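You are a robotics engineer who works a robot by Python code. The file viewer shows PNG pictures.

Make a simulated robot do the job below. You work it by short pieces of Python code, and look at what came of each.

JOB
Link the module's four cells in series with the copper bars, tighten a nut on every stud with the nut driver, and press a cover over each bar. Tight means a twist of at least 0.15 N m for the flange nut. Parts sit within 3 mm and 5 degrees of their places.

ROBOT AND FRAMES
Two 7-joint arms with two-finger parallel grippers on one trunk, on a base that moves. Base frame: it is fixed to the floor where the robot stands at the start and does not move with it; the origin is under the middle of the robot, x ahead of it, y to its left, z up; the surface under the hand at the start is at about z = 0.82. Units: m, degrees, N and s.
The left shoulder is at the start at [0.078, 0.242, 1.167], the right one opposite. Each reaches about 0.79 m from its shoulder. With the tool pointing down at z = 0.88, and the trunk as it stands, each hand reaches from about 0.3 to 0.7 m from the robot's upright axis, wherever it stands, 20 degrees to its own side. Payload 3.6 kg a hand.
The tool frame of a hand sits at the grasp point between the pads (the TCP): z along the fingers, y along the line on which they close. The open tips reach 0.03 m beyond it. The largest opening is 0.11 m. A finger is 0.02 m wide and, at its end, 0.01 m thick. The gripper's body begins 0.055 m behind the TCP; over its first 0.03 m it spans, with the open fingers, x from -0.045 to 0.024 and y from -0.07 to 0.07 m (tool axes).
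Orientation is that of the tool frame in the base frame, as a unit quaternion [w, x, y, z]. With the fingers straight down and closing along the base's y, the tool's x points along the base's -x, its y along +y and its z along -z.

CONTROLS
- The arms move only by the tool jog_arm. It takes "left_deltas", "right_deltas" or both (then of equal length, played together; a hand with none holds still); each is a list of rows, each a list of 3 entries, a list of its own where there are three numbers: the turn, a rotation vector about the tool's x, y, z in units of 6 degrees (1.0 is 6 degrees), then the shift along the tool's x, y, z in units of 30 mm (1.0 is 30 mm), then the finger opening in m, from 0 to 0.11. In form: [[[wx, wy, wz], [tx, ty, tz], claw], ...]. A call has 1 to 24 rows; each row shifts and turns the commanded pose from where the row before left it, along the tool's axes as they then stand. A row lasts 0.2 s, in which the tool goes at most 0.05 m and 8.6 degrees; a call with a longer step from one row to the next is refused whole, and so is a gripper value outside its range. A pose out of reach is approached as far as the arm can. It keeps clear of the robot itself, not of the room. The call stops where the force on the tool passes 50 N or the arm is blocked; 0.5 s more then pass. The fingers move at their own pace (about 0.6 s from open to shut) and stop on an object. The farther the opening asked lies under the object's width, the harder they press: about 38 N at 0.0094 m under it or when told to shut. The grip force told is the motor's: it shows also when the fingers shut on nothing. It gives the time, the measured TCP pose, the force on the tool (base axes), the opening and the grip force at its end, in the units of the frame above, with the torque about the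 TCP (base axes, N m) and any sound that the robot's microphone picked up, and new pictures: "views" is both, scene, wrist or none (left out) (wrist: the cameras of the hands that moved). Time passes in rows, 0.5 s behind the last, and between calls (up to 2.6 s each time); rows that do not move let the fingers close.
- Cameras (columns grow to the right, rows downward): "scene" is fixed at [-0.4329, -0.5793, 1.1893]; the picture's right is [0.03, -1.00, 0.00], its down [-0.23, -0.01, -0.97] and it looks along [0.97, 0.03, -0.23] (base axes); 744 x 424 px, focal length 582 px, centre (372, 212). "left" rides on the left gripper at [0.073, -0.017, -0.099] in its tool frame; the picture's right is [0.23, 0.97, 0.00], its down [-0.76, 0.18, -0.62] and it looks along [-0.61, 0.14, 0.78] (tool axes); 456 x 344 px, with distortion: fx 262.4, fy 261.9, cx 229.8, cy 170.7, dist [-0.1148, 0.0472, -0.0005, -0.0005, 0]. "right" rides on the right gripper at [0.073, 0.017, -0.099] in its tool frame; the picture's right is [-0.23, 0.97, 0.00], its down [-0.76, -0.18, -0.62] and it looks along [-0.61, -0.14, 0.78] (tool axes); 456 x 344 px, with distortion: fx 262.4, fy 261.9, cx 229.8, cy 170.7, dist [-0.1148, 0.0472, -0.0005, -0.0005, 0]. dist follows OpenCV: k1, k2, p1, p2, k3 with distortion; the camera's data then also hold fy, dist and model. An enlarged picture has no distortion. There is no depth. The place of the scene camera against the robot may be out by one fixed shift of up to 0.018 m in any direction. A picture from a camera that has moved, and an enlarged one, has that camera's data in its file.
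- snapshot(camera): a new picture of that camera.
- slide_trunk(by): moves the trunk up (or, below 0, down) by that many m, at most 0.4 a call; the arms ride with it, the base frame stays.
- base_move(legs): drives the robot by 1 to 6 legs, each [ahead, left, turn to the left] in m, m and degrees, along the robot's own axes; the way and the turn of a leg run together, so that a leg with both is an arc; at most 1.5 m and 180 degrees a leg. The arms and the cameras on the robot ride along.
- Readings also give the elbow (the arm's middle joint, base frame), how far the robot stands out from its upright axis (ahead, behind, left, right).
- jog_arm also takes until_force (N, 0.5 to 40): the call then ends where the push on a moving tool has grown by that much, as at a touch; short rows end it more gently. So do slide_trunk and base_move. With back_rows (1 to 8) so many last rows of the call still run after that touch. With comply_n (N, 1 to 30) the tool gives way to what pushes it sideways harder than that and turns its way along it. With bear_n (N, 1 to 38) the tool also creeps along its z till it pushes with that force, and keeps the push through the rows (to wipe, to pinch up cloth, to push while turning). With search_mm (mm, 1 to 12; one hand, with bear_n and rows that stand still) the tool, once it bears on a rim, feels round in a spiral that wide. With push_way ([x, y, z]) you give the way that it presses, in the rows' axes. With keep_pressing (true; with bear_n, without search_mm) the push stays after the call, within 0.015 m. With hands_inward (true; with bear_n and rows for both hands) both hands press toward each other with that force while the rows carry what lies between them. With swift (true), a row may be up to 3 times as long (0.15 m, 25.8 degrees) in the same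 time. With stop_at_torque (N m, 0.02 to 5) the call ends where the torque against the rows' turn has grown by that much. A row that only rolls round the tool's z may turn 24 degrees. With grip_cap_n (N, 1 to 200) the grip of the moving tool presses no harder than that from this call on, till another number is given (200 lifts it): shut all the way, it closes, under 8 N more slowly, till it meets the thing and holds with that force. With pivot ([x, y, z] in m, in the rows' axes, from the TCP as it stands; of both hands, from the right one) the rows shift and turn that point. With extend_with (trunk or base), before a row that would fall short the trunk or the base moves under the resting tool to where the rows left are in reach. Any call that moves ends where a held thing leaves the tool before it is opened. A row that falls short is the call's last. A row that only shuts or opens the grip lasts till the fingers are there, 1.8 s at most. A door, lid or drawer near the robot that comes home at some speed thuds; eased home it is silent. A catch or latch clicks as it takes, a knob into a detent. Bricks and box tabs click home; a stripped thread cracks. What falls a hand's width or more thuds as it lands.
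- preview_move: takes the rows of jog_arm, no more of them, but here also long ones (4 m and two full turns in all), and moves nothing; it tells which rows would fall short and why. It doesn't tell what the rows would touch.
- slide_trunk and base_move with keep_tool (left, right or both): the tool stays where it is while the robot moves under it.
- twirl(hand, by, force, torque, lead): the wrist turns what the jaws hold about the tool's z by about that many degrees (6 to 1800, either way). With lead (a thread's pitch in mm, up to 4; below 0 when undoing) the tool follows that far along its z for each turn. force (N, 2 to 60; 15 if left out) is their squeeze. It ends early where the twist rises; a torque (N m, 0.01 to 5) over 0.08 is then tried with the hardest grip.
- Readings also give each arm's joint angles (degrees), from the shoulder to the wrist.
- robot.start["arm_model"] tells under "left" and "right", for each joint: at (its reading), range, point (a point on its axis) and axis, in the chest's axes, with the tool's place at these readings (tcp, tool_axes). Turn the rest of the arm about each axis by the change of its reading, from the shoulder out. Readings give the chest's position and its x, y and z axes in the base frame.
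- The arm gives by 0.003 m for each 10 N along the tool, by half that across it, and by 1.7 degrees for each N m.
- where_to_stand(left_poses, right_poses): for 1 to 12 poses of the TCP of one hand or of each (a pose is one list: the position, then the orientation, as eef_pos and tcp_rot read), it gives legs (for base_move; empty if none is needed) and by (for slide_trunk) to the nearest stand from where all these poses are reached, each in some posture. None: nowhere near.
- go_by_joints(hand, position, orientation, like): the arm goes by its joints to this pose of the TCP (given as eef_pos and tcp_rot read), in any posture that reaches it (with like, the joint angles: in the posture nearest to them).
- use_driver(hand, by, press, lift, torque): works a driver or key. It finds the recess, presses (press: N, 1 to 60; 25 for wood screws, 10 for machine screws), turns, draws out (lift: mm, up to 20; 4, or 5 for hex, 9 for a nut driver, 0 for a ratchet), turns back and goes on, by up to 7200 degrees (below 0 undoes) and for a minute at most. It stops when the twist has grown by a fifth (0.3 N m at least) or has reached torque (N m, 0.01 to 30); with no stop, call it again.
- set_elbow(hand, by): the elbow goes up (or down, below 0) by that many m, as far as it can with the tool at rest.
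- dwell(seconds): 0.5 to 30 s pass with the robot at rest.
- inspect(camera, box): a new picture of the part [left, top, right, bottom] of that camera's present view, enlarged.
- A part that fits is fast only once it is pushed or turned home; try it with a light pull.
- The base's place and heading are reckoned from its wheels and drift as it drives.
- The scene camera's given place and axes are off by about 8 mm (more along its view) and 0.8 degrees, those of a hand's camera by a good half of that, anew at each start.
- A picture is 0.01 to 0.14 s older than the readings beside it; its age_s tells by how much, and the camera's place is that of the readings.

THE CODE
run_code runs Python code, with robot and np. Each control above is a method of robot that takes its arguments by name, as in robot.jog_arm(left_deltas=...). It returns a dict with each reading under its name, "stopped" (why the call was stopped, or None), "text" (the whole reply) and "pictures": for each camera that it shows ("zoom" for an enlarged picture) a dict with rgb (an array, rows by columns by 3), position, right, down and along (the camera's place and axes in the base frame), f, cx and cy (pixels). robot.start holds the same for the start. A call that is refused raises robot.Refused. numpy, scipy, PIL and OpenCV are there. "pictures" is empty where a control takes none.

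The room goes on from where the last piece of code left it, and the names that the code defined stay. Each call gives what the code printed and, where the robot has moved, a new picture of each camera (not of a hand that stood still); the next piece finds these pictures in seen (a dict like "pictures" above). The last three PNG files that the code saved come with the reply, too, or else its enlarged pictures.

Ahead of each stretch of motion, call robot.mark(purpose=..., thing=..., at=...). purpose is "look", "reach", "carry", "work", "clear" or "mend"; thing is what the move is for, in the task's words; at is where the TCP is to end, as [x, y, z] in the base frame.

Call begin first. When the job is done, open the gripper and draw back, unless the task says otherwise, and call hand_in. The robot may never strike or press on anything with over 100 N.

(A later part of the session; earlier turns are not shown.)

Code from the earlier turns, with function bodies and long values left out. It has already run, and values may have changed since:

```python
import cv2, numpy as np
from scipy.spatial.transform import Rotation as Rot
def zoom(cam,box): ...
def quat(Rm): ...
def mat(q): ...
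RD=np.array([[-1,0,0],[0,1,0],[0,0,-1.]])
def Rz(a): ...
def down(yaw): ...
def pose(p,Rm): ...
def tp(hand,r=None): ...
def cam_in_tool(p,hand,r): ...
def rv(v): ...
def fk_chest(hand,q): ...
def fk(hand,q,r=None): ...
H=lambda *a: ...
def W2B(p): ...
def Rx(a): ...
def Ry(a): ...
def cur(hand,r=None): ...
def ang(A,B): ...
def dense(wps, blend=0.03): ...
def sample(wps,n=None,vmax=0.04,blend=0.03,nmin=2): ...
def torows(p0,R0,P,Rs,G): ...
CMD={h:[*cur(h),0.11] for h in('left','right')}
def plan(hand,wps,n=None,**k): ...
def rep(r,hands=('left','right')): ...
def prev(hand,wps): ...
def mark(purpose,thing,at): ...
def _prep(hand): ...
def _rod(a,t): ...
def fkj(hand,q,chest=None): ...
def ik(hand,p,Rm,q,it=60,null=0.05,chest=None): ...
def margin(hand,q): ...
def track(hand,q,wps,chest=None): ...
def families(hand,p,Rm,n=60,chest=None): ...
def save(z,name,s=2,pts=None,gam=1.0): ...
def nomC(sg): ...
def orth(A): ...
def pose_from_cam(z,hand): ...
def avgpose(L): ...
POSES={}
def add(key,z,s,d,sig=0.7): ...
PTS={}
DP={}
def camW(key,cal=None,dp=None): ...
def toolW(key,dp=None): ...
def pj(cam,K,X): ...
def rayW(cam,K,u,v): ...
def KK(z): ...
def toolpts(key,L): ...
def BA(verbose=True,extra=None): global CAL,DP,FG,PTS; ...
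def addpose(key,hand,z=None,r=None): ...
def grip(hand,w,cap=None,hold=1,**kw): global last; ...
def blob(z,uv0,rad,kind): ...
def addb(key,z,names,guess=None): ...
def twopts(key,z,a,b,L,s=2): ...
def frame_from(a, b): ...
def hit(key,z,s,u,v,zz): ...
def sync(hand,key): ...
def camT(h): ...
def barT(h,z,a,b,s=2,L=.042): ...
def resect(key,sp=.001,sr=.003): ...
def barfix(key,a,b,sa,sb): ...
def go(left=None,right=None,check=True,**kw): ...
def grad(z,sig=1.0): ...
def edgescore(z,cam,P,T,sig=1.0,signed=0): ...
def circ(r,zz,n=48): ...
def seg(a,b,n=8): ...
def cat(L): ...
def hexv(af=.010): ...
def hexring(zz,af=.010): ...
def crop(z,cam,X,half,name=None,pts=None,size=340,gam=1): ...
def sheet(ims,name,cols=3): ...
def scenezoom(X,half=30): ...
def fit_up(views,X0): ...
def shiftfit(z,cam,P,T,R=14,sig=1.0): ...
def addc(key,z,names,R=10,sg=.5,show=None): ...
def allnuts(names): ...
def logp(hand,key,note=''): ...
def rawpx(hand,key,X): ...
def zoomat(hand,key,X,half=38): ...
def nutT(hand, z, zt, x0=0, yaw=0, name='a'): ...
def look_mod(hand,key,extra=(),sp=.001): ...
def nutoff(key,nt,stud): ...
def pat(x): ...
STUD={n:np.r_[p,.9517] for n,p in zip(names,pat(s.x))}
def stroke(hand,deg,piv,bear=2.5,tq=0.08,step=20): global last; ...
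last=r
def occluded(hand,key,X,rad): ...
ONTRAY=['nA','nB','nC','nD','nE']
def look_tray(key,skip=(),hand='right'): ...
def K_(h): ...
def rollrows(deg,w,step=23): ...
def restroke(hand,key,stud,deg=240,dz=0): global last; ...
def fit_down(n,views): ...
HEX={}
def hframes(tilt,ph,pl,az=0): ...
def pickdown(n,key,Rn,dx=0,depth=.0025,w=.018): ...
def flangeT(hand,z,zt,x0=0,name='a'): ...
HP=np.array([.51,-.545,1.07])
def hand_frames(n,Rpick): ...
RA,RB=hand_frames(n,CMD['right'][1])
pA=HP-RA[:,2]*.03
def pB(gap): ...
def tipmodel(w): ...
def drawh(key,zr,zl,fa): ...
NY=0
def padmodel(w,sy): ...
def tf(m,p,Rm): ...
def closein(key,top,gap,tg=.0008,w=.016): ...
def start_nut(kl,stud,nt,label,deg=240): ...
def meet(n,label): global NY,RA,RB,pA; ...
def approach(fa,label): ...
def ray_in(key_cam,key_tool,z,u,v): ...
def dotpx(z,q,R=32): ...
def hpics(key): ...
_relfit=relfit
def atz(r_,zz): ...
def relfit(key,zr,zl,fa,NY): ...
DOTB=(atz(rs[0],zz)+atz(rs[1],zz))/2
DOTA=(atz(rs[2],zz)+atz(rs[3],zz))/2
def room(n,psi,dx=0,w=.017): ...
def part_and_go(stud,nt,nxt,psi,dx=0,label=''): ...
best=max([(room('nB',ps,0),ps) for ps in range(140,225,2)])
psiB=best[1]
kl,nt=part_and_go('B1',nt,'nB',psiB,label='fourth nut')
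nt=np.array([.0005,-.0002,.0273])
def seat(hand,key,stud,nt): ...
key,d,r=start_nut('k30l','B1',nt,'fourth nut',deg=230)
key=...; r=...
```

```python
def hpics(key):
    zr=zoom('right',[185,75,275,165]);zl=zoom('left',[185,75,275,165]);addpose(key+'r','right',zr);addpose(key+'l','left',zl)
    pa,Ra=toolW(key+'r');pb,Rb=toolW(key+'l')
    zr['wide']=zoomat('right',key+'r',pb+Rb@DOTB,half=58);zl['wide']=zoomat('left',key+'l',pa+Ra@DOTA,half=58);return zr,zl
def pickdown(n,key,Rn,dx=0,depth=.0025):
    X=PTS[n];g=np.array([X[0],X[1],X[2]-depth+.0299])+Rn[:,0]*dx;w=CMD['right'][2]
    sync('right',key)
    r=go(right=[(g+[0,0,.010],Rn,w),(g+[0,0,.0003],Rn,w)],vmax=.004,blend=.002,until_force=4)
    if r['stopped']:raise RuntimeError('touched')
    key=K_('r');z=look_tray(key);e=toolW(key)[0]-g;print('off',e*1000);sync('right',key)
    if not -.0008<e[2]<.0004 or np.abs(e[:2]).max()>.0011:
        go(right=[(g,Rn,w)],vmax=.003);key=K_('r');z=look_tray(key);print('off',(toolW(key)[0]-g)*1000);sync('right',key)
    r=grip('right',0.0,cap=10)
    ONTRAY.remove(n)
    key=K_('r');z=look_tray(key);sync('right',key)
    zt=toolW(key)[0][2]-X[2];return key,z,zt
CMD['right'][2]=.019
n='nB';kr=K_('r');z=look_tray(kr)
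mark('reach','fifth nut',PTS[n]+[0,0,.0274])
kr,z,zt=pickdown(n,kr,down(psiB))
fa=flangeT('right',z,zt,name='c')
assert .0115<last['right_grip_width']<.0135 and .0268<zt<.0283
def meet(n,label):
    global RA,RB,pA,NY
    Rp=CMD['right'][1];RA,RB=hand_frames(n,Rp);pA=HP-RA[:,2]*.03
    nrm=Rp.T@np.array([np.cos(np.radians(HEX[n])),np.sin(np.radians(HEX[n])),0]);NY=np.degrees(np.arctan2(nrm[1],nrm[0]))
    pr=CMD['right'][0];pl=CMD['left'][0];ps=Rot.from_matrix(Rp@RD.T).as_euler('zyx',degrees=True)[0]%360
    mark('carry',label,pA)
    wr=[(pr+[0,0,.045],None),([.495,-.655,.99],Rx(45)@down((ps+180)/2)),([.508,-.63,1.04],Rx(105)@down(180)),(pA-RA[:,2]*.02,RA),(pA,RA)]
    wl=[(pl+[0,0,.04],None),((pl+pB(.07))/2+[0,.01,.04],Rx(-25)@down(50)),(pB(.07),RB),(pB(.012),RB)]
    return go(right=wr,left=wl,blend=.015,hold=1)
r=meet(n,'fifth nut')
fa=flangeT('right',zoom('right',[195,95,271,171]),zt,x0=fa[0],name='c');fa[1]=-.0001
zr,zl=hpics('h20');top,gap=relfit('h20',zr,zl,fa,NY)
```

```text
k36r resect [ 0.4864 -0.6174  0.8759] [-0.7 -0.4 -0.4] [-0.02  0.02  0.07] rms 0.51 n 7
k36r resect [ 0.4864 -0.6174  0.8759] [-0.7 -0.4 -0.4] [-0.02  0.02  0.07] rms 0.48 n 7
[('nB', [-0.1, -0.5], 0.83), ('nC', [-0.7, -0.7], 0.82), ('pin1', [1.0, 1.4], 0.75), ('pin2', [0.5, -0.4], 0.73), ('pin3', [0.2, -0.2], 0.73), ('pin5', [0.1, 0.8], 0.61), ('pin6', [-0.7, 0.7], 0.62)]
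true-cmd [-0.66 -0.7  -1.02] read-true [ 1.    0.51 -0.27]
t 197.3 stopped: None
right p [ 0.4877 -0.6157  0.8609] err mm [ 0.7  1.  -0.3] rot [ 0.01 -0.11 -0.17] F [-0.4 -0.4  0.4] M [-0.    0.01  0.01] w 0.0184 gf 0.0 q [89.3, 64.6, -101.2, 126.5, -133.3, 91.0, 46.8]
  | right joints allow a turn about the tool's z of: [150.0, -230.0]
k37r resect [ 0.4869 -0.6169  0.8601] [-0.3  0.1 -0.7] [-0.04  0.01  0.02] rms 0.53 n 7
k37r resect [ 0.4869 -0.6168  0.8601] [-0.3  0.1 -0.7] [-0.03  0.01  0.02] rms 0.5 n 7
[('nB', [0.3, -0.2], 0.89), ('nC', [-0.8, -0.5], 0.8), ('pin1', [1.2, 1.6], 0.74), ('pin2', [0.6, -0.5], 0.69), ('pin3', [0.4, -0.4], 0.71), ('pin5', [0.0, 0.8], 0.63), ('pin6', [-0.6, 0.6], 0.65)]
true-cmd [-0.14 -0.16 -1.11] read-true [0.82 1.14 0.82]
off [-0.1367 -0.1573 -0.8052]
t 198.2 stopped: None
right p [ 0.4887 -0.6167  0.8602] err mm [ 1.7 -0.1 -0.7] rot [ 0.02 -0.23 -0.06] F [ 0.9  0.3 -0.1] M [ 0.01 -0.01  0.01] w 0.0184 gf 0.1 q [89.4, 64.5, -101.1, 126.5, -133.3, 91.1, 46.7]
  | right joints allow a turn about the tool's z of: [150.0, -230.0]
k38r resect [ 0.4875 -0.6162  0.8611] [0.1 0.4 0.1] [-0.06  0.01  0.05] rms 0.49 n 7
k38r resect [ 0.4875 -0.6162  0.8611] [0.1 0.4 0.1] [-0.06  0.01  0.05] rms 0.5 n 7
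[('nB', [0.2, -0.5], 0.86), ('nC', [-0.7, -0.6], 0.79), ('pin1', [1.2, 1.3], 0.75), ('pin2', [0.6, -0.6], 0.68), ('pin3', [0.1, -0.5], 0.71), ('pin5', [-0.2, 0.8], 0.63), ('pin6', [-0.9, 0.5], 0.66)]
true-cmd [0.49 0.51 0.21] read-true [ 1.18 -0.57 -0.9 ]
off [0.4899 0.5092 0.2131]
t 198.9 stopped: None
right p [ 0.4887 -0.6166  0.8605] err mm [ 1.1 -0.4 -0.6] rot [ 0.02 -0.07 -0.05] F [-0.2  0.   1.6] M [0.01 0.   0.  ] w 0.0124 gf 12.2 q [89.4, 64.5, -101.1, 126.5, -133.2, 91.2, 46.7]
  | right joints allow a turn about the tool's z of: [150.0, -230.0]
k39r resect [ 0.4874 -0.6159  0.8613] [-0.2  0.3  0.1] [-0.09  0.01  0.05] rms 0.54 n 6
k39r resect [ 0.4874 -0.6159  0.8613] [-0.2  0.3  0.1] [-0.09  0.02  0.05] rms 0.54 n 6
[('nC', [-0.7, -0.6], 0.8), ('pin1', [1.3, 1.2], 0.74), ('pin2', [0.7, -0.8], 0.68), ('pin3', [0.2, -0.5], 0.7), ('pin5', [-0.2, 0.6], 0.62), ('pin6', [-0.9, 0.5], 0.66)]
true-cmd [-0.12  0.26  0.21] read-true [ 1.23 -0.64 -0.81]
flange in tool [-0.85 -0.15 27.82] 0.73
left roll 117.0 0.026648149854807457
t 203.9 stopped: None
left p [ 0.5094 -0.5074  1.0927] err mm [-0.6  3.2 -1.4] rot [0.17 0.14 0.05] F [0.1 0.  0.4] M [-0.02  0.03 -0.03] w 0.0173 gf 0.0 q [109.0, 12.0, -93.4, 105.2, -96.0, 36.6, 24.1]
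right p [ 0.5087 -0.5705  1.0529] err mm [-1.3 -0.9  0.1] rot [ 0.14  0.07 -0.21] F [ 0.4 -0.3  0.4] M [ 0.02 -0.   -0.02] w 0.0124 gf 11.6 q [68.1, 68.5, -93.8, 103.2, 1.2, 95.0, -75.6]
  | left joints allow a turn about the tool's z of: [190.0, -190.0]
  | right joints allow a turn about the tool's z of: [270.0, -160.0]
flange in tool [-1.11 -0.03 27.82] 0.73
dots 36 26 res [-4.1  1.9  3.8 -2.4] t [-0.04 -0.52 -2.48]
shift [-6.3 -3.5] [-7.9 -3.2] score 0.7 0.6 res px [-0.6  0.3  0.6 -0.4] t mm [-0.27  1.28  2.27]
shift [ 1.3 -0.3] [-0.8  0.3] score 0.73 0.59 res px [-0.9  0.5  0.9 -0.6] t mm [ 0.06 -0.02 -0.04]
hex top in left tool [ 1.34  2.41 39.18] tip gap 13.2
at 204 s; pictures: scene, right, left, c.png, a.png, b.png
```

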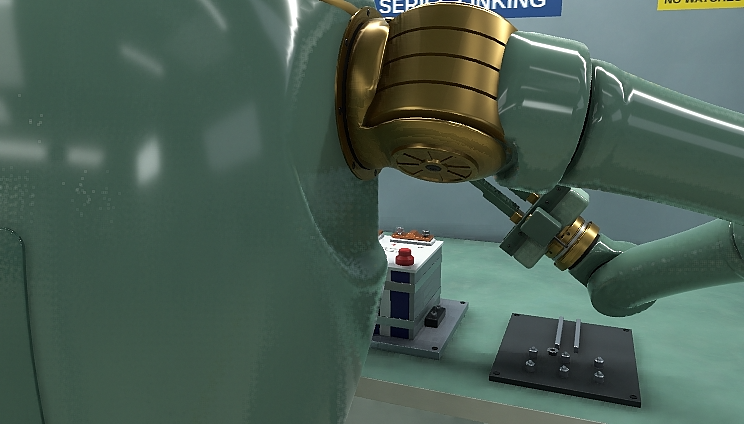

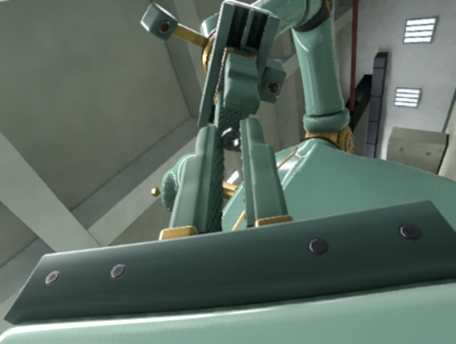

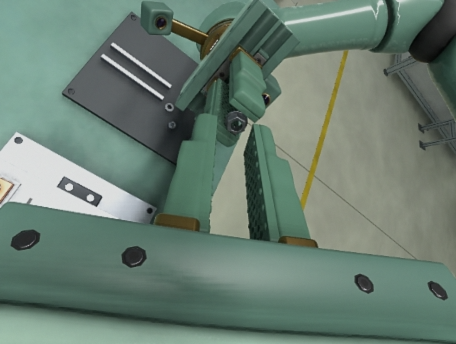

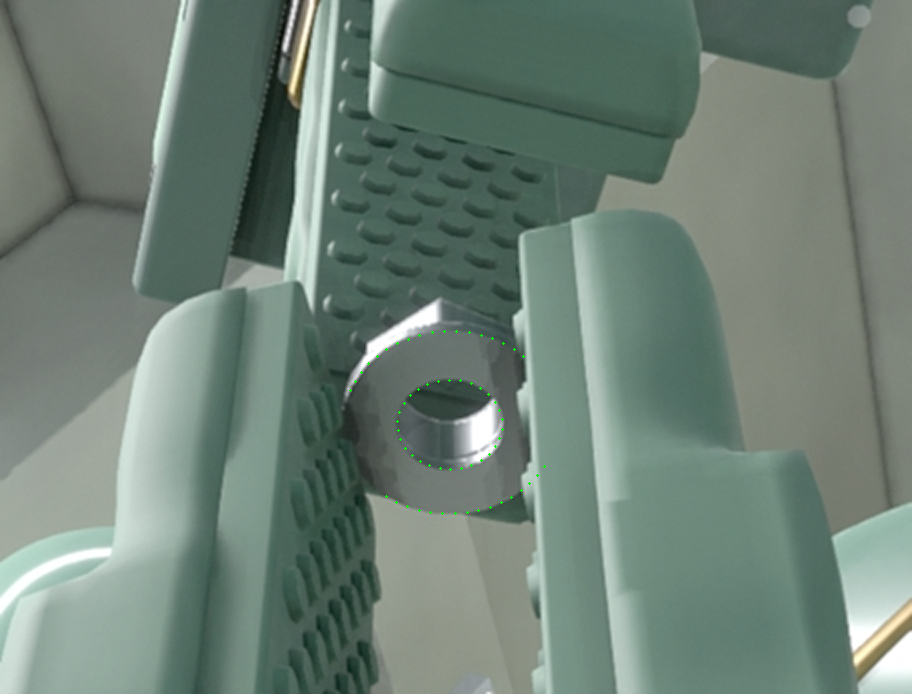

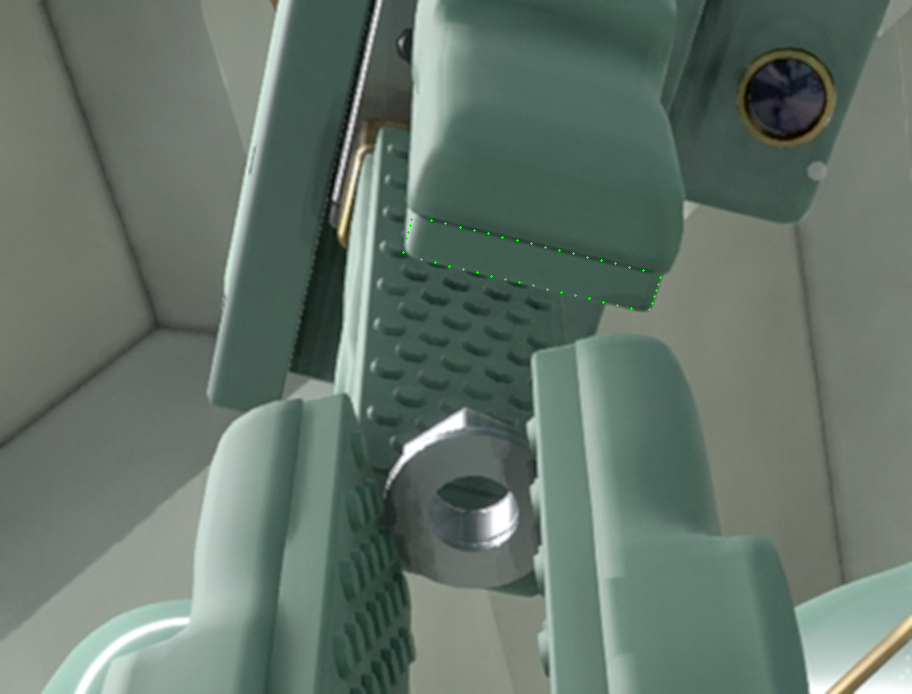

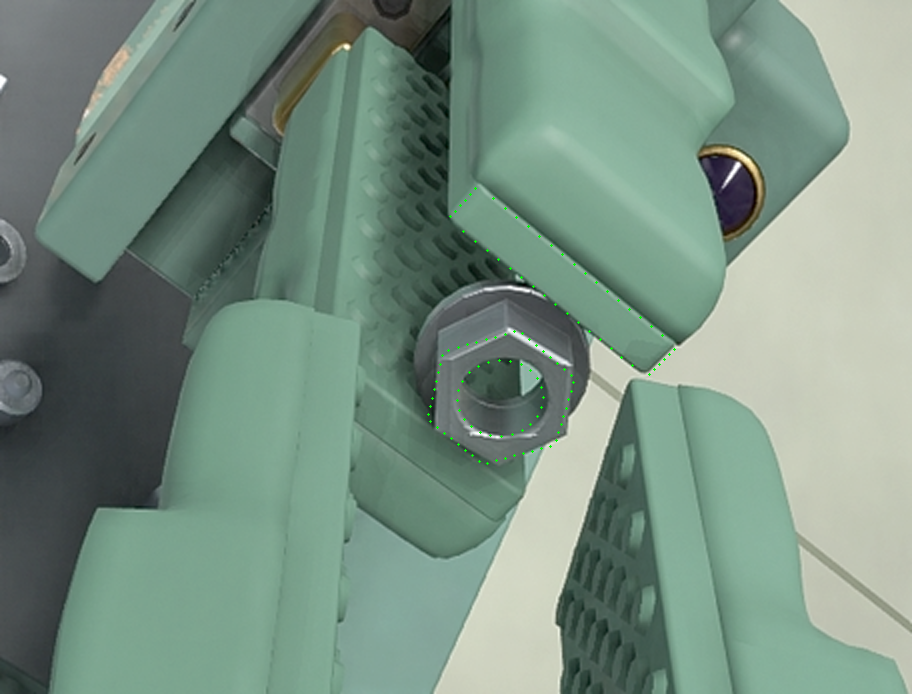

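```python
def closein(key,top,gap,tg=.0015,roll=0):
    sync('left',key+'l');p,Rm=CMD['left'][:2];L=[];R2=Rm@Rz(roll)
    if gap>.007:L.append((p+Rm@[top[0],top[1],gap-.0055],R2))
    L.append((p+Rm@[top[0],top[1],gap-tg],R2));tgt=(L[-1][0],R2)
    r=go(left=L,vmax=.004,blend=.001,until_force=2.5)
    CMD['left'][:2]=tgt
    return r
def refit(key,prevkey,fa,NY):
    zr=zoom('right',[185,75,275,165]);zl=zoom('left',[185,75,275,165])
    POSES[key+'r']=POSES[prevkey+'r'];POSES[key+'l']=('left',CMD['left'][0].copy(),CMD['left'][1].copy());DP.pop(key+'l',None)
    return _relfit(key,zr,zl,fa,NY,R=10)
mark('reach','fifth nut',pB(.001))
r=closein('h20',top,gap,roll=-5);NY+=5
top,gap=refit('h21','h20',fa,NY)
```

```text
t 206.4 stopped: None
left p [ 0.5072 -0.5205  1.0889] err mm [-0.8 -0.9  0.6] rot [-0.14 -0.16  0.11] F [-0.1 -0.   1.2] M [-0.01  0.02 -0.01] w 0.0173 gf 0.2 q [108.1, 10.0, -93.5, 103.6, -97.4, 36.2, 30.0]
  | left joints allow a turn about the tool's z of: [200.0, -190.0]
shift [-0.9  7. ] [-9.9 -0.7] score 0.7 0.47 res px [-1.7  1.   1.6 -1.1] t mm [ 0.61 -0.73  0.84]
shift [ 1.9 -1. ] [-1.   1.4] score 0.7 0.47 res px [-1.6  0.9  1.6 -1. ] t mm [-0.02 -0.04 -0.13]
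hex top in left tool [-1.18 -0.05 27.26] tip gap 1.28
at 206 s; pictures: scene, left, a.png, b.png
```

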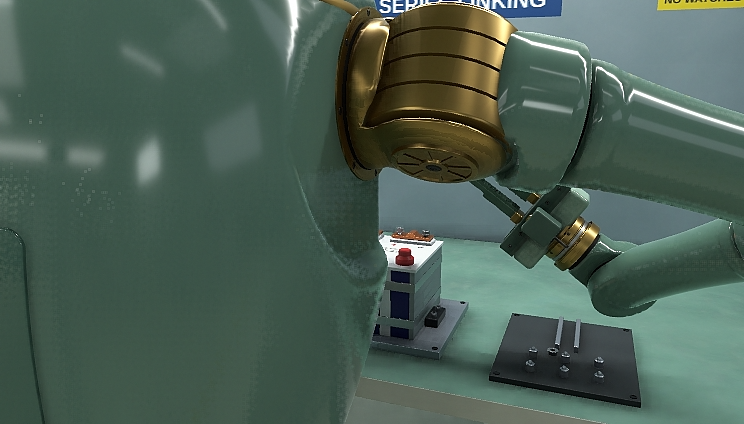

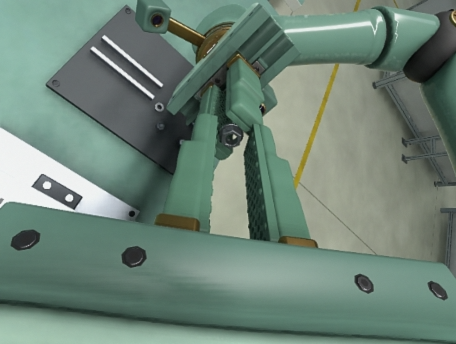

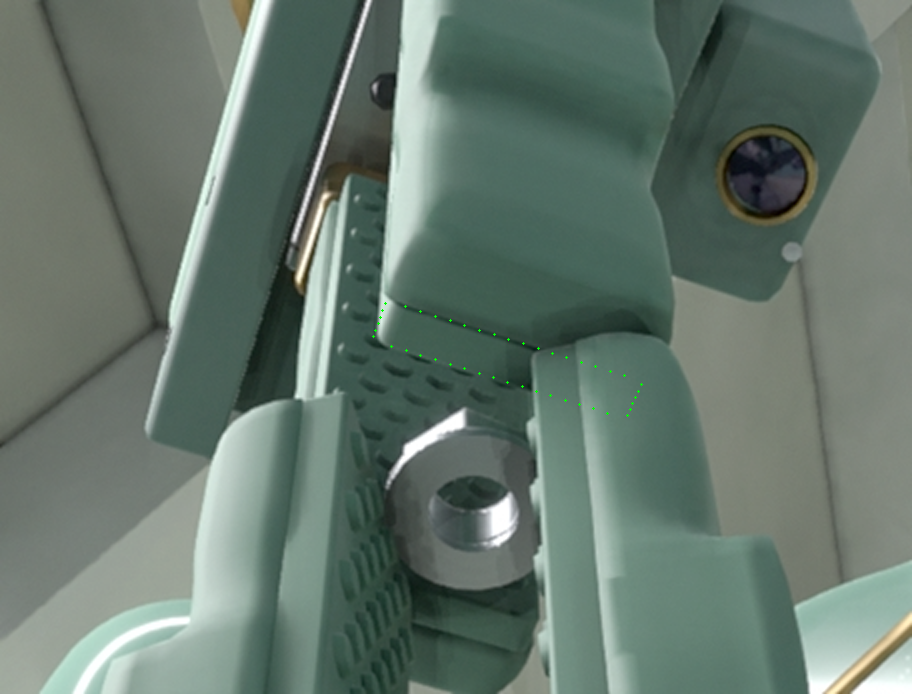

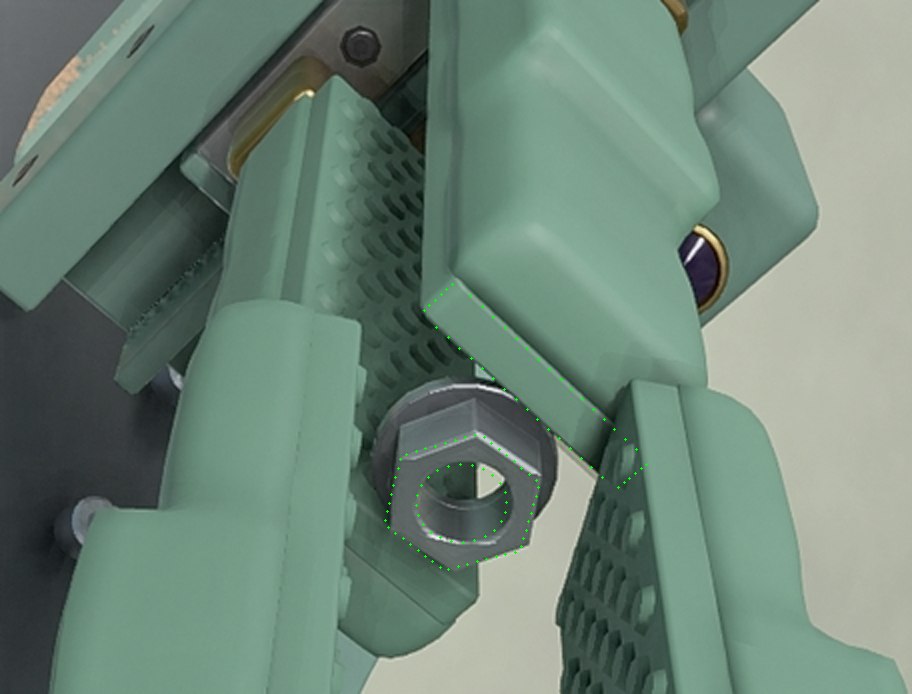

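```python
def take(key,top,label):
    sync('left',key+'l')
    r=grip('left',0.0,cap=14)
    assert .0085<r['left_grip_width']<.0108 and r['left_finger_force']>8
    mark('clear',label,pA-RA[:,2]*.03)
    r=grip('right',0.0168);rep(r,['left'])
    save(zoom('right',[185,75,275,165]),'a',gam=.75)
    CMD['right'][:2]=avgpose([cur('right'),CMD['right'][:2]]);CMD['left'][:2]=avgpose([cur('left'),CMD['left'][:2]])
    return nutT('left',zoom('left',[195,95,271,171]),top[2],x0=top[0],name='b')
nt=take('h21',top,'fifth nut')
```

```text
t 207.5 stopped: None
left p [ 0.5072 -0.5207  1.089 ] err mm [-1.4 -0.3 -0.1] rot [-0.17  0.2   0.02] F [0.3 2.  0.4] M [0.02 0.05 0.05] w 0.0094 gf 22.7 q [108.1, 9.9, -93.4, 103.5, -97.2, 36.3, 29.9]
  | left joints allow a turn about the tool's z of: [200.0, -190.0]
t 208.1 stopped: None
right p [ 0.508  -0.5702  1.0527] err mm [-2.  -0.6 -0.1] rot [0.04 0.06 0.05] F [-0.8 -1.2 -0.4] M [-0.05  0.    0.03] w 0.0169 gf 0.2 q [68.2, 68.4, -93.8, 102.9, 0.9, 95.4, -75.4]
  | right joints allow a turn about the tool's z of: [270.0, -160.0]
t 208.1 stopped: None
left p [ 0.5072 -0.5207  1.0889] err mm [-1.4 -0.3 -0.2] rot [-0.06  0.1   0.15] F [0.8 1.3 1.6] M [ 0.04 -0.02 -0.01] w 0.0093 gf 22.5 q [108.1, 9.9, -93.4, 103.5, -97.3, 36.4, 30.0]
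  | right joints allow a turn about the tool's z of: [270.0, -160.0]
nut top in tool [-0.82 -0.04 27.26] 0.66
at 208 s; pictures: scene, right, left, a.png, b.png
```

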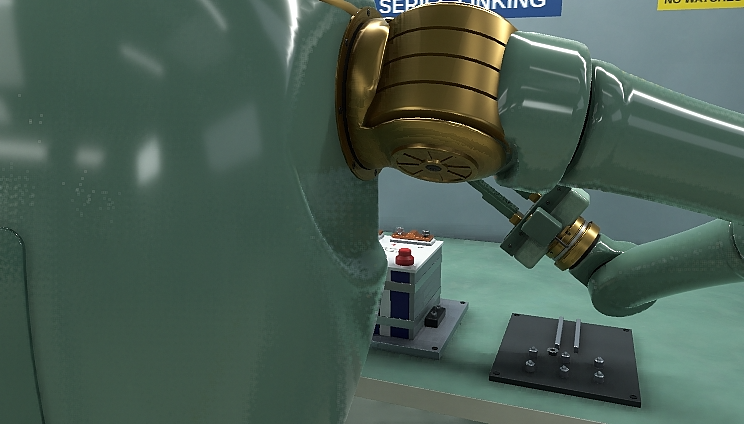

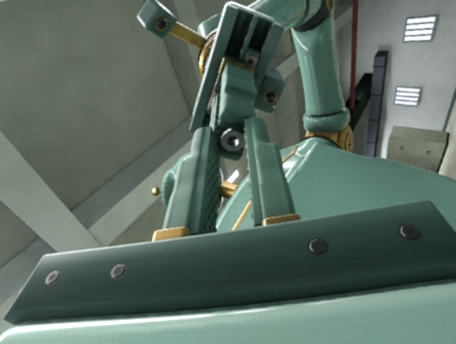

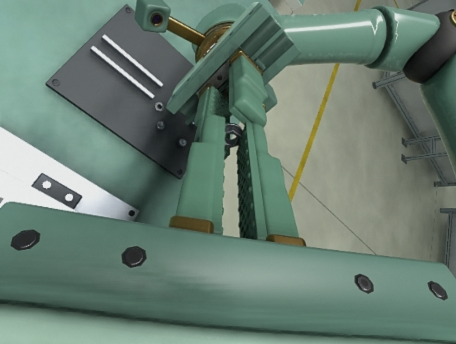

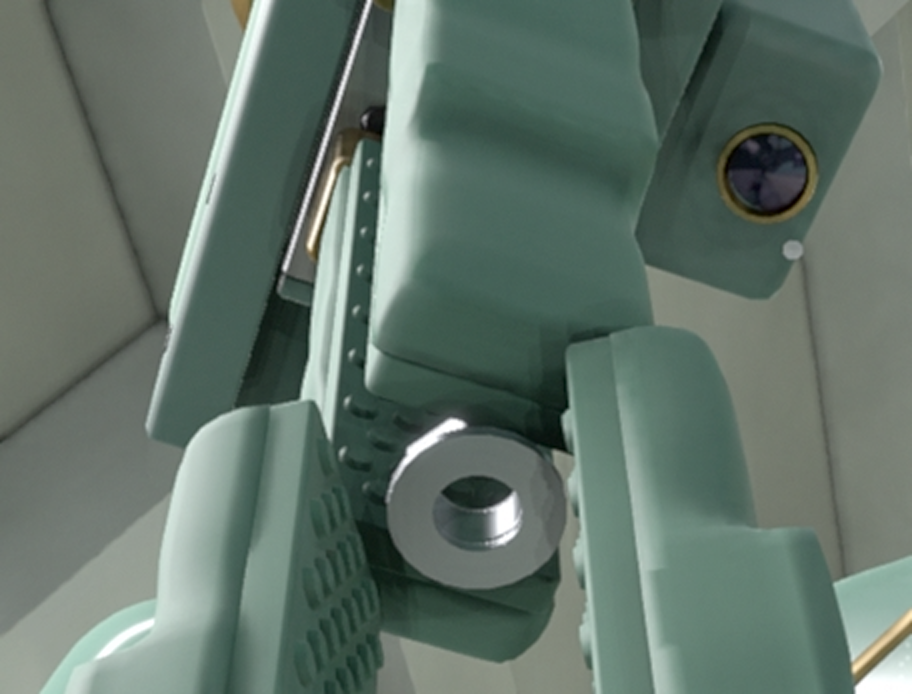

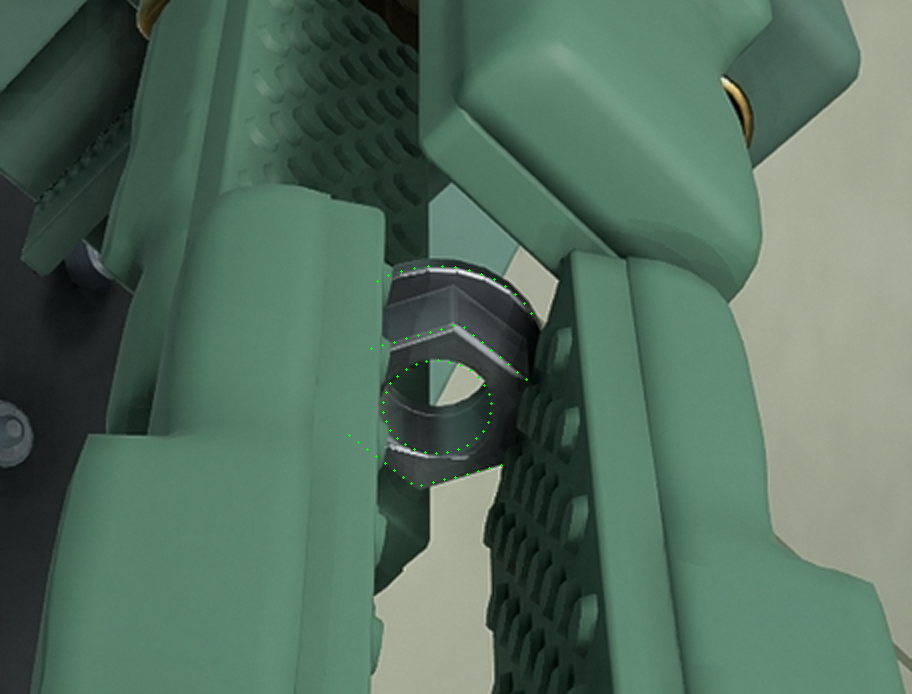

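```python
def part_and_go(stud,nt,nxt,psi,dx=0,label='',yaw=235,wr2=None):
    t=STUD[stud];Rt=down(yaw);pt=t+[0,0,.007]-Rt@(nt+[0,0,.006])
    pl,RB=CMD['left'][:2];pr,RA=CMD['right'][:2]
    mark('carry',label,pt-[0,0,.009])
    wl=[(pl-RB[:,2]*.035,None),((pl+pt)/2+[0,.02,.04],Rx(-22)@down(175)),(pt+[0,0,.035],down(yaw-7)),(pt,Rt)]
    wr=[(pr-RA[:,2]*.02,None)]
    if nxt:
        X=PTS[nxt];Rn=down(psi);g=np.array([X[0],X[1],X[2]-.0025+.0299])+Rn[:,0]*dx
        wr+=[([.505,-.635,1.035],Rx(100)@down(180)),([g[0],min(g[1]-.01,-.645),.99],Rx(35)@down(psi)),(g+[0,0,.06],Rn),(g+[0,0,.016],Rn)]
    elif wr2: wr+=wr2
    r=go(left=wl,right=wr,blend=.015,hold=1)
    kl=K_('l');z=look_mod('left',kl);nutT('left',z,nt[2],x0=nt[0]);nutoff(kl,nt,stud)
    P=np.vstack([circ(.003,0,16)[0]+STUD[stud]+[0,0,-k] for k in(.001,.008)]);save(z,'b',pts=pj(camW(kl),KK(z),P)-.5)
    return kl
kl=part_and_go('F-',nt,'nC',196,dx=-.0024,label='fifth nut')
```

```text
t 213.3 stopped: None
left p [ 0.5081 -0.412   0.9907] err mm [-0.2  0.1 -1.3] rot [-0.07  0.09  0.01] F [-0.3 -0.3 -0.2] M [-0.   -0.02  0.03] w 0.0093 gf 22.7 q [123.9, -3.2, -112.7, 94.7, -87.3, 78.0, 121.2]
right p [ 0.5177 -0.657   0.8773] err mm [-0.  -1.1  0.4] rot [ 0.14 -0.07 -0.08] F [ 0.8 -0.4 -0.3] M [ 0.01  0.   -0.04] w 0.017 gf 0.0 q [90.3, 67.2, -98.8, 118.5, -128.5, 91.3, 9.3]
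  | left joints allow a turn about the tool's z of: [290.0, -50.0]
  | right joints allow a turn about the tool's z of: [170.0, -190.0]
k40l resect [ 0.5094 -0.4138  0.9903] [ 0.8 -1.4 -0.9] [-0.08  0.11 -0.04] rms 0.34 n 5
[('p1', [-0.03, 0.1], 48), ('p2', [-0.04, -0.01], 48), ('p3', [0.05, -0.03], 48), ('m2', [-0.0, 0.01], 27), ('m4', [0.02, -0.02], 28)]
k40l resect [ 0.5094 -0.4137  0.9903] [ 0.8 -1.4 -0.9] [-0.08  0.11 -0.04] rms 0.34 n 5
true-cmd [ 1.14 -1.62 -1.65] read-true [-1.36  1.7   0.39]
nut top in tool [-0.91 -0.01 27.26] 0.58
nut bottom - stud top [ 1.09 -1.7   5.35] tilt deg [-0.1  -0.12]
at 213 s; pictures: scene, right, left, a.png, b.png
```

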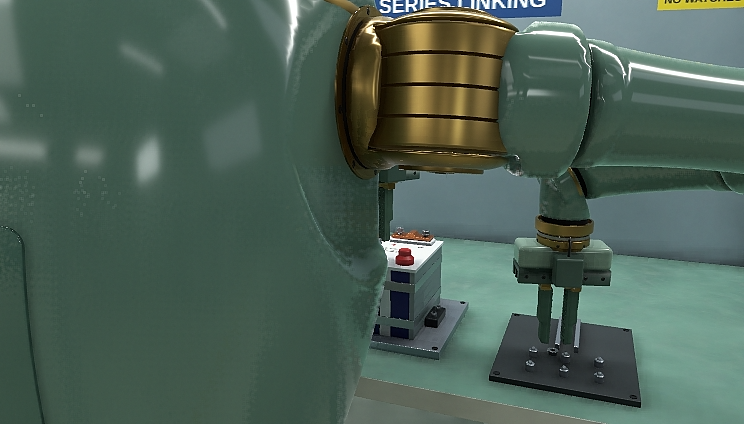

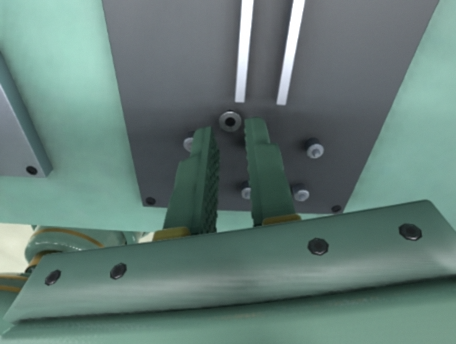

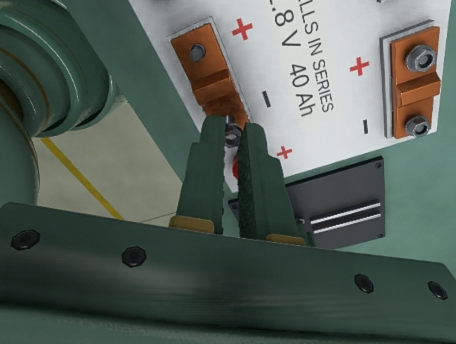

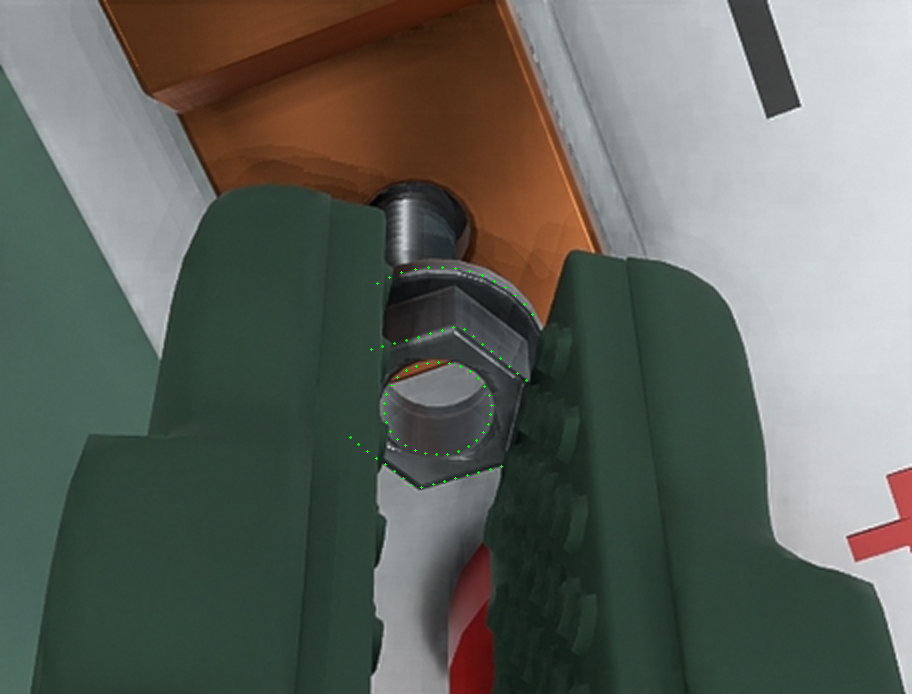

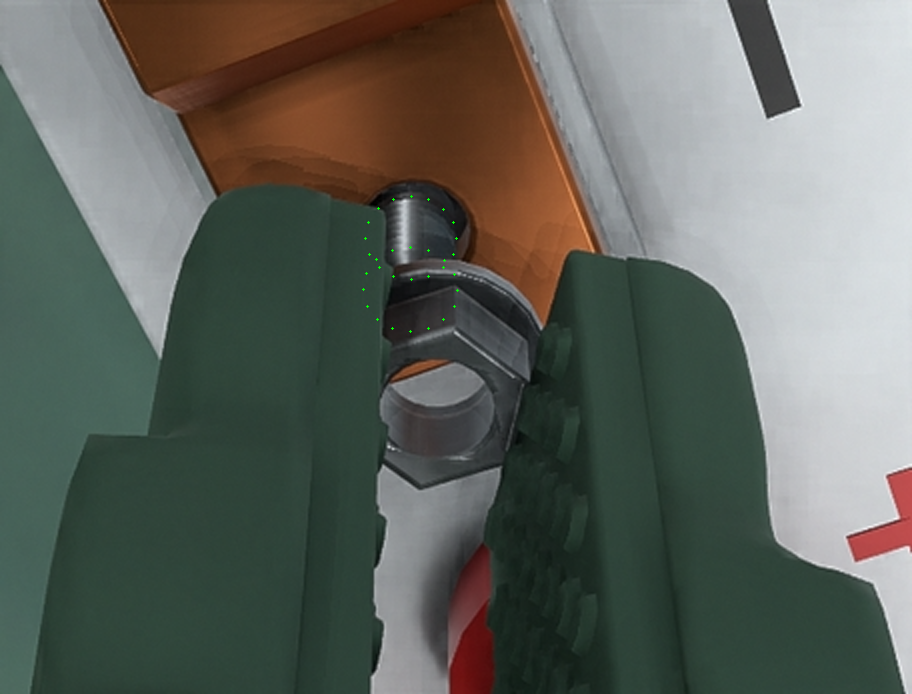

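```python
def restroke(hand,key,stud,deg=240,dz=0):
    global last
    sync(hand,key);p,Rm=CMD[hand][:2];tg=np.r_[STUD[stud][:2],p[2]+dz]
    rows=[[[0,0,0],[0,0,0],.017]]+torows(p,Rm,[tg],[Rm],[.017])+rollrows(-deg,.017)
    r=robot.jog_arm(**{hand+'_deltas':rows});last=r;CMD[hand]=[tg,Rm@Rz(-deg),.017];rep(r,[hand])
    key=K_(hand);z=look_mod(hand,key);sync(hand,key);save(z,'a')
    e=np.r_[STUD[stud][:2],tg[2]]-CMD[hand][0]
    if np.linalg.norm(e[:2])>.0012: go(**{hand:[(CMD[hand][0]+e,None)]},vmax=.003)
    r=grip(hand,0.0,cap=12)
    key=K_(hand);z=look_mod(hand,key);sync(hand,key);z0=CMD[hand][0][2]
    pv=CMD[hand][1].T@(STUD[stud]-CMD[hand][0])
    r=stroke(hand,deg,[pv[0],pv[1],.03],bear=2)
    key=K_(hand);z=look_mod(hand,key);sync(hand,key);print('sank mm',round((z0-CMD[hand][0][2])*1000,2),'tcp z',CMD[hand][0][2]);save(z,'c')
    return key
key,d,r=start_nut(kl,'F-',nt,'fifth nut',deg=240)
if d[2]<-.0022 and not r['stopped']:
    key=restroke('left',key,'F-')
    mark('clear','fifth nut',CMD['left'][0]+[0,0,.04])
    r=grip('left',0.017)
    save(zoom('left',[195,95,271,171]),'b')
```

```text
nut bottom - stud top [ 1.09 -1.7   5.35] tilt deg [-0.1  -0.12]
t 214.0 stopped: None
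left p [ 0.5084 -0.4116  0.9877] err mm [0.2 0.5 1.5] rot [-0.07  0.09 -0.08] F [ 0.9 -0.8  0.2] M [0.03 0.01 0.01] w 0.0093 gf 22.3 q [123.7, -2.9, -113.0, 95.5, -87.7, 77.4, 121.8]
  | left joints allow a turn about the tool's z of: [290.0, -50.0]
k41l resect [ 0.5083 -0.4115  0.9866] [-0.   0.3 -0.1] [-0.05  0.03 -0.07] rms 0.28 n 4
[('p2', [-0.02, -0.02], 47), ('p3', [0.04, -0.03], 48), ('m2', [-0.0, 0.04], 27), ('m4', [-0.01, 0.04], 28)]
k41l resect [ 0.5083 -0.4115  0.9866] [-0.   0.3 -0.1] [-0.04  0.03 -0.07] rms 0.28 n 4
true-cmd [0.02 0.6  0.44] read-true [ 0.14 -0.07  1.1 ]
nut bottom - stud top [0.01 0.55 1.64] tilt deg [-0.01 -0.09]
t 215.9 stopped: stopped in row 7 (left hand): the force on the tool changed by as much as was asked; the commanded pose now lies on the row's line, as far along as the tool got
left p [ 0.5084 -0.4113  0.9833] err mm [0.1 0.6 2.3] rot [ 0.09 -0.01  0.13] F [1.  1.7 0. ] M [ 0.03 -0.01  0.01] w 0.0092 gf 22.5 q [123.2, -3.3, -113.3, 95.4, -88.1, 77.0, 122.3]
  | left joints allow a turn about the tool's z of: [290.0, -50.0]
  | stopped in row 7 (left hand): the force on the tool changed by as much as was asked; the commanded pose now lies on the row's line, as far along as the tool got
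k42l resect [ 0.5082 -0.4123  0.9823] [-0.  -1.2 -0.9] [-0.05  0.06 -0.05] rms 0.24 n 4
[('p2', [-0.02, -0.0], 47), ('p3', [0.04, -0.03], 48), ('m2', [-0.01, 0.03], 27), ('m4', [-0.01, 0.02], 28)]
k42l resect [ 0.5082 -0.4123  0.9823] [-0.  -1.2 -0.9] [-0.05  0.06 -0.05] rms 0.23 n 4
true-cmd [-0.2  -1.02 -0.95] read-true [0.2  1.02 0.95]
nut bottom - stud top [-0.06 -0.21 -2.61] tilt deg [-0.02 -0.05]
t 219.0 stopped: None
left p [ 0.5068 -0.4137  0.9825] err mm [-0.1 -0.9  0.2] rot [ 0.2  -0.35 -0.4 ] F [ 2.6 -0.3  4.9] M [-0.07 -0.05  0.01] w 0.0092 gf 22.3 q [121.9, -2.9, -112.0, 95.6, -90.4, 78.6, -117.5]
  | left joints allow a turn about the tool's z of: [50.0, -290.0]
k43l resect [ 0.5074 -0.4128  0.9818] [ 0.3  0.1 -0.5] [-0.02  0.01 -0.01] rms 0.11 n 3
[('p1', 'area', 68), ('p4', [0.01, 0.03], 48), ('m1', [0.0, -0.01], 28), ('m4', [-0.01, -0.02], 29)]
k43l resect [ 0.5074 -0.4128  0.9818] [ 0.3  0.1 -0.5] [-0.02  0.01 -0.01] rms 0.11 n 3
true-cmd [ 0.44  0.05 -0.68] read-true [-0.51 -0.94  0.68]
nut bottom - stud top [ 0.48 -0.13 -3.13] tilt deg [0.15 0.01]
nut top in tool [-0.81  0.03 27.26] 0.57
t 223.1 stopped: None
left p [ 0.5065 -0.4132  0.9819] err mm [-1.3 -0.5  0.1] rot [0.02 0.31 0.61] F [-0.3 -0.1 -0.2] M [ 0.    0.   -0.03] w 0.0173 gf 0.0 q [120.2, -2.7, -111.1, 95.0, -92.1, 80.1, 122.7]
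  | left joints allow a turn about the tool's z of: [290.0, -50.0]
k44l resect [ 0.5068 -0.4131  0.9802] [-0.3 -0.3 -1.3] [0.02 0.14 0.26] rms 0.3 n 4
[('p2', [-0.01, 0.01], 47), ('p3', [0.03, -0.04], 48), ('m2', [0.01, 0.06], 27), ('m4', [-0.02, -0.04], 28)]
k44l resect [ 0.5068 -0.4131  0.9802] [-0.3 -0.3 -1.3] [0.02 0.14 0.26] rms 0.31 n 4
true-cmd [-0.97 -0.34 -1.63] read-true [-0.34 -0.11  1.71]
t 223.9 stopped: None
left p [ 0.5079 -0.4129  0.9821] err mm [1.1 0.2 1.9] rot [ 0.15 -0.25 -0.33] F [ 2.1 -0.2  1.6] M [ 0.   -0.06 -0.03] w 0.0095 gf 12.5 q [120.4, -2.7, -111.2, 95.1, -92.2, 80.1, 122.5]
  | left joints allow a turn about the tool's z of: [290.0, -50.0]
k45l resect [ 0.5075 -0.4135  0.9808] [ 0.  -0.6  0.1] [-0.05  0.01 -0.22] rms 0.24 n 4
[('p2', [-0.03, -0.02], 47), ('p3', [0.03, -0.0], 48), ('m2', [-0.01, 0.03], 27), ('m4', [0.0, 0.02], 28)]
k45l resect [ 0.5075 -0.4135  0.9808] [ 0.  -0.6  0.1] [-0.05  0.01 -0.22] rms 0.24 n 4
true-cmd [ 0.67 -0.41  0.61] read-true [0.47 0.59 1.3 ]
t 226.9 stopped: None
left p [ 0.5086 -0.4131  0.9802] err mm [ 0.1 -0.4 -0.6] rot [-0.16 -0.59 -0.07] F [ 2.4 -2.   1.2] M [-0.05 -0.06  0.  ] w 0.0095 gf 12.7 q [121.0, -2.7, -112.0, 95.4, -91.4, 78.5, -117.1]
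  | left joints allow a turn about the tool's z of: [50.0, -290.0]
k46l resect [ 0.5086 -0.4128  0.9803] [ 0.3 -0.  -0.2] [-0.15 -0.04  0.21] rms 0.26 n 3
[('p1', 'area', 67), ('p4', [0.06, -0.03], 48), ('m1', [0.01, 0.04], 29), ('m4', [-0.07, -0.0], 29)]
k46l resect [ 0.5086 -0.4128  0.9802] [ 0.3 -0.  -0.2] [-0.15 -0.04  0.22] rms 0.26 n 3
true-cmd [ 0.05 -0.05  0.05] read-true [ 0.07 -0.32 -0.05]
sank mm 0.55 tcp z 0.9802499148244158
t 227.6 stopped: None
left p [ 0.5078 -0.4121  0.9801] err mm [-0.8  0.7 -0.1] rot [ 0.61  0.14 -0.27] F [-0.3 -0.2 -1.2] M [ 0.    0.   -0.01] w 0.0178 gf 0.0 q [121.0, -3.0, -112.1, 95.1, -91.1, 79.0, -117.6]
  | left joints allow a turn about the tool's z of: [50.0, -290.0]
at 228 s; pictures: scene, left, a.png, c.png, b.png
```

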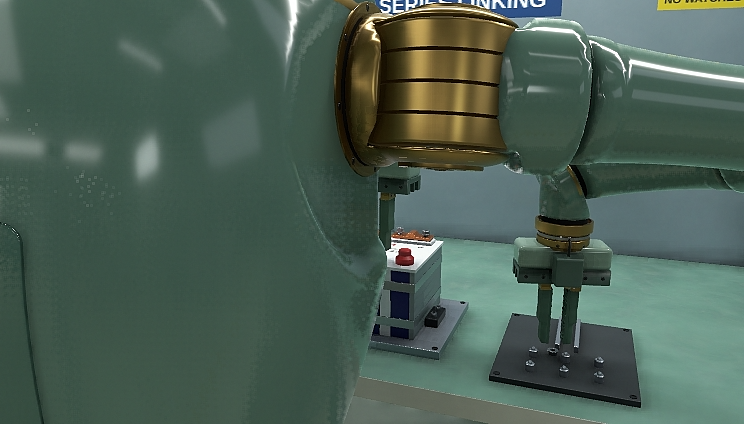

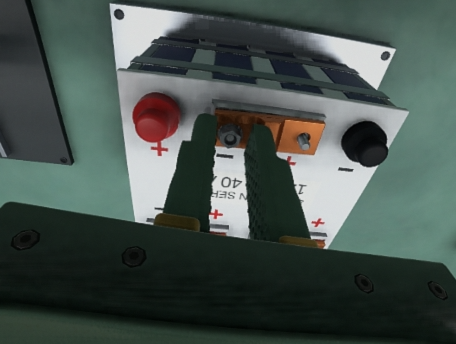

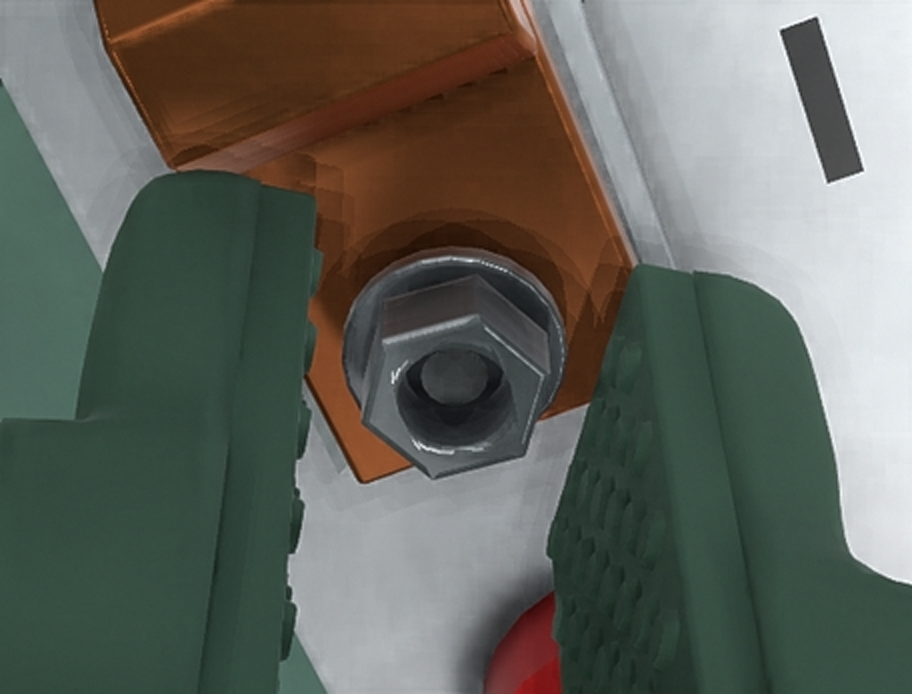

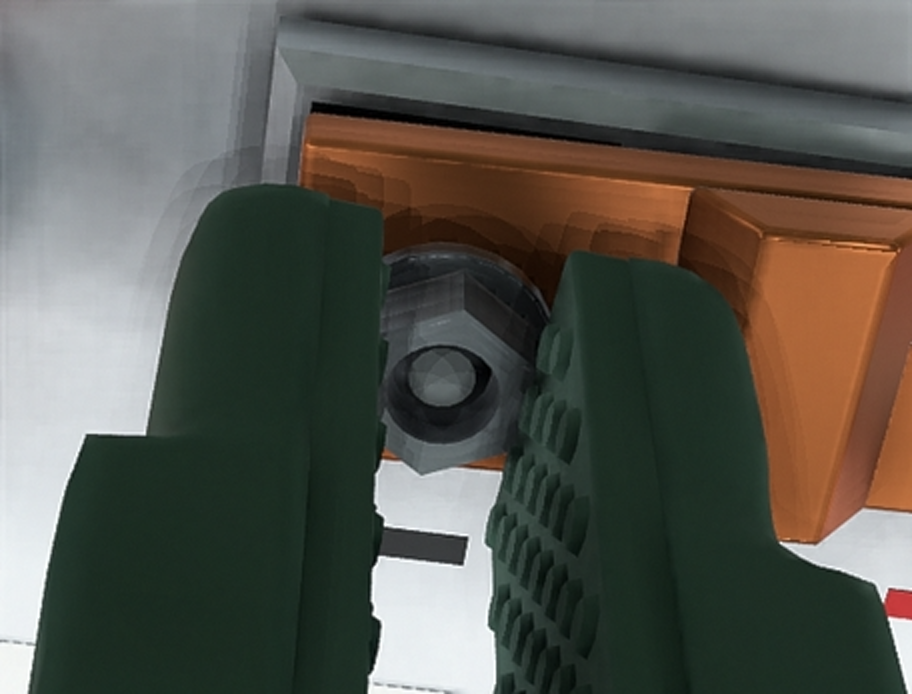

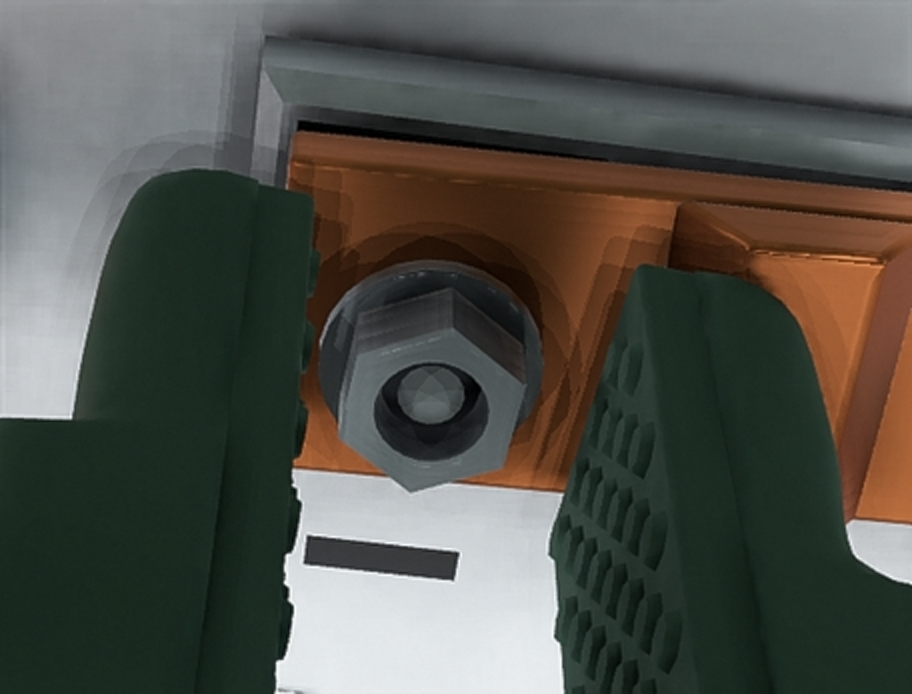

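```python
n='nC';CMD['right'][2]=.0168;kr=K_('r');z=look_tray(kr)
p,Rm=toolW(kr);w=last['right_grip_width']/2
tips=[p+Rm@np.array([sx*.0099,sy*(w+.001),.0299]) for sx in(1,-1) for sy in(1,-1)]
N_s=scenezoom(PTS[n]+[0,0,.006],32);save(N_s,'b',s=1,pts=pj(camW('scene'),KK(N_s),tips)-.5)
z=zoom('right',[170,70,290,170]);g=np.array([*PTS[n][:2],.8374])+down(196)[:,0]*-.0024
foot=np.vstack([seg([-.0102,sy*yy,0],[.0102,sy*yy,0],8)[0] for sy in(1,-1) for yy in(w,w+.0115)])@down(196).T+g
save(z,'a',pts=pj(camW(kr),KK(z),np.vstack([foot,allnuts([n]),[[.5318,-.6599-.0025,.8374],[.5318,-.6599+.0025,.8374]]]))-.5,gam=.8)
```

```text
k47r resect [ 0.5176 -0.6565  0.8776] [ 0.  -0.1  0.2] [-0.01  0.    0.01] rms 0.06 n 2
k47r resect [ 0.5176 -0.6565  0.8776] [ 0.  -0.1  0.2] [-0.01  0.    0.01] rms 0.06 n 2
[('nC', [0.1, 0.0], 0.88), ('pin3', [-0.2, 0.0], 0.65)]
true-cmd [-0.2  -0.52  0.77] read-true [ 0.17 -0.55 -0.23]
at 228 s; pictures: b.png, a.png
```

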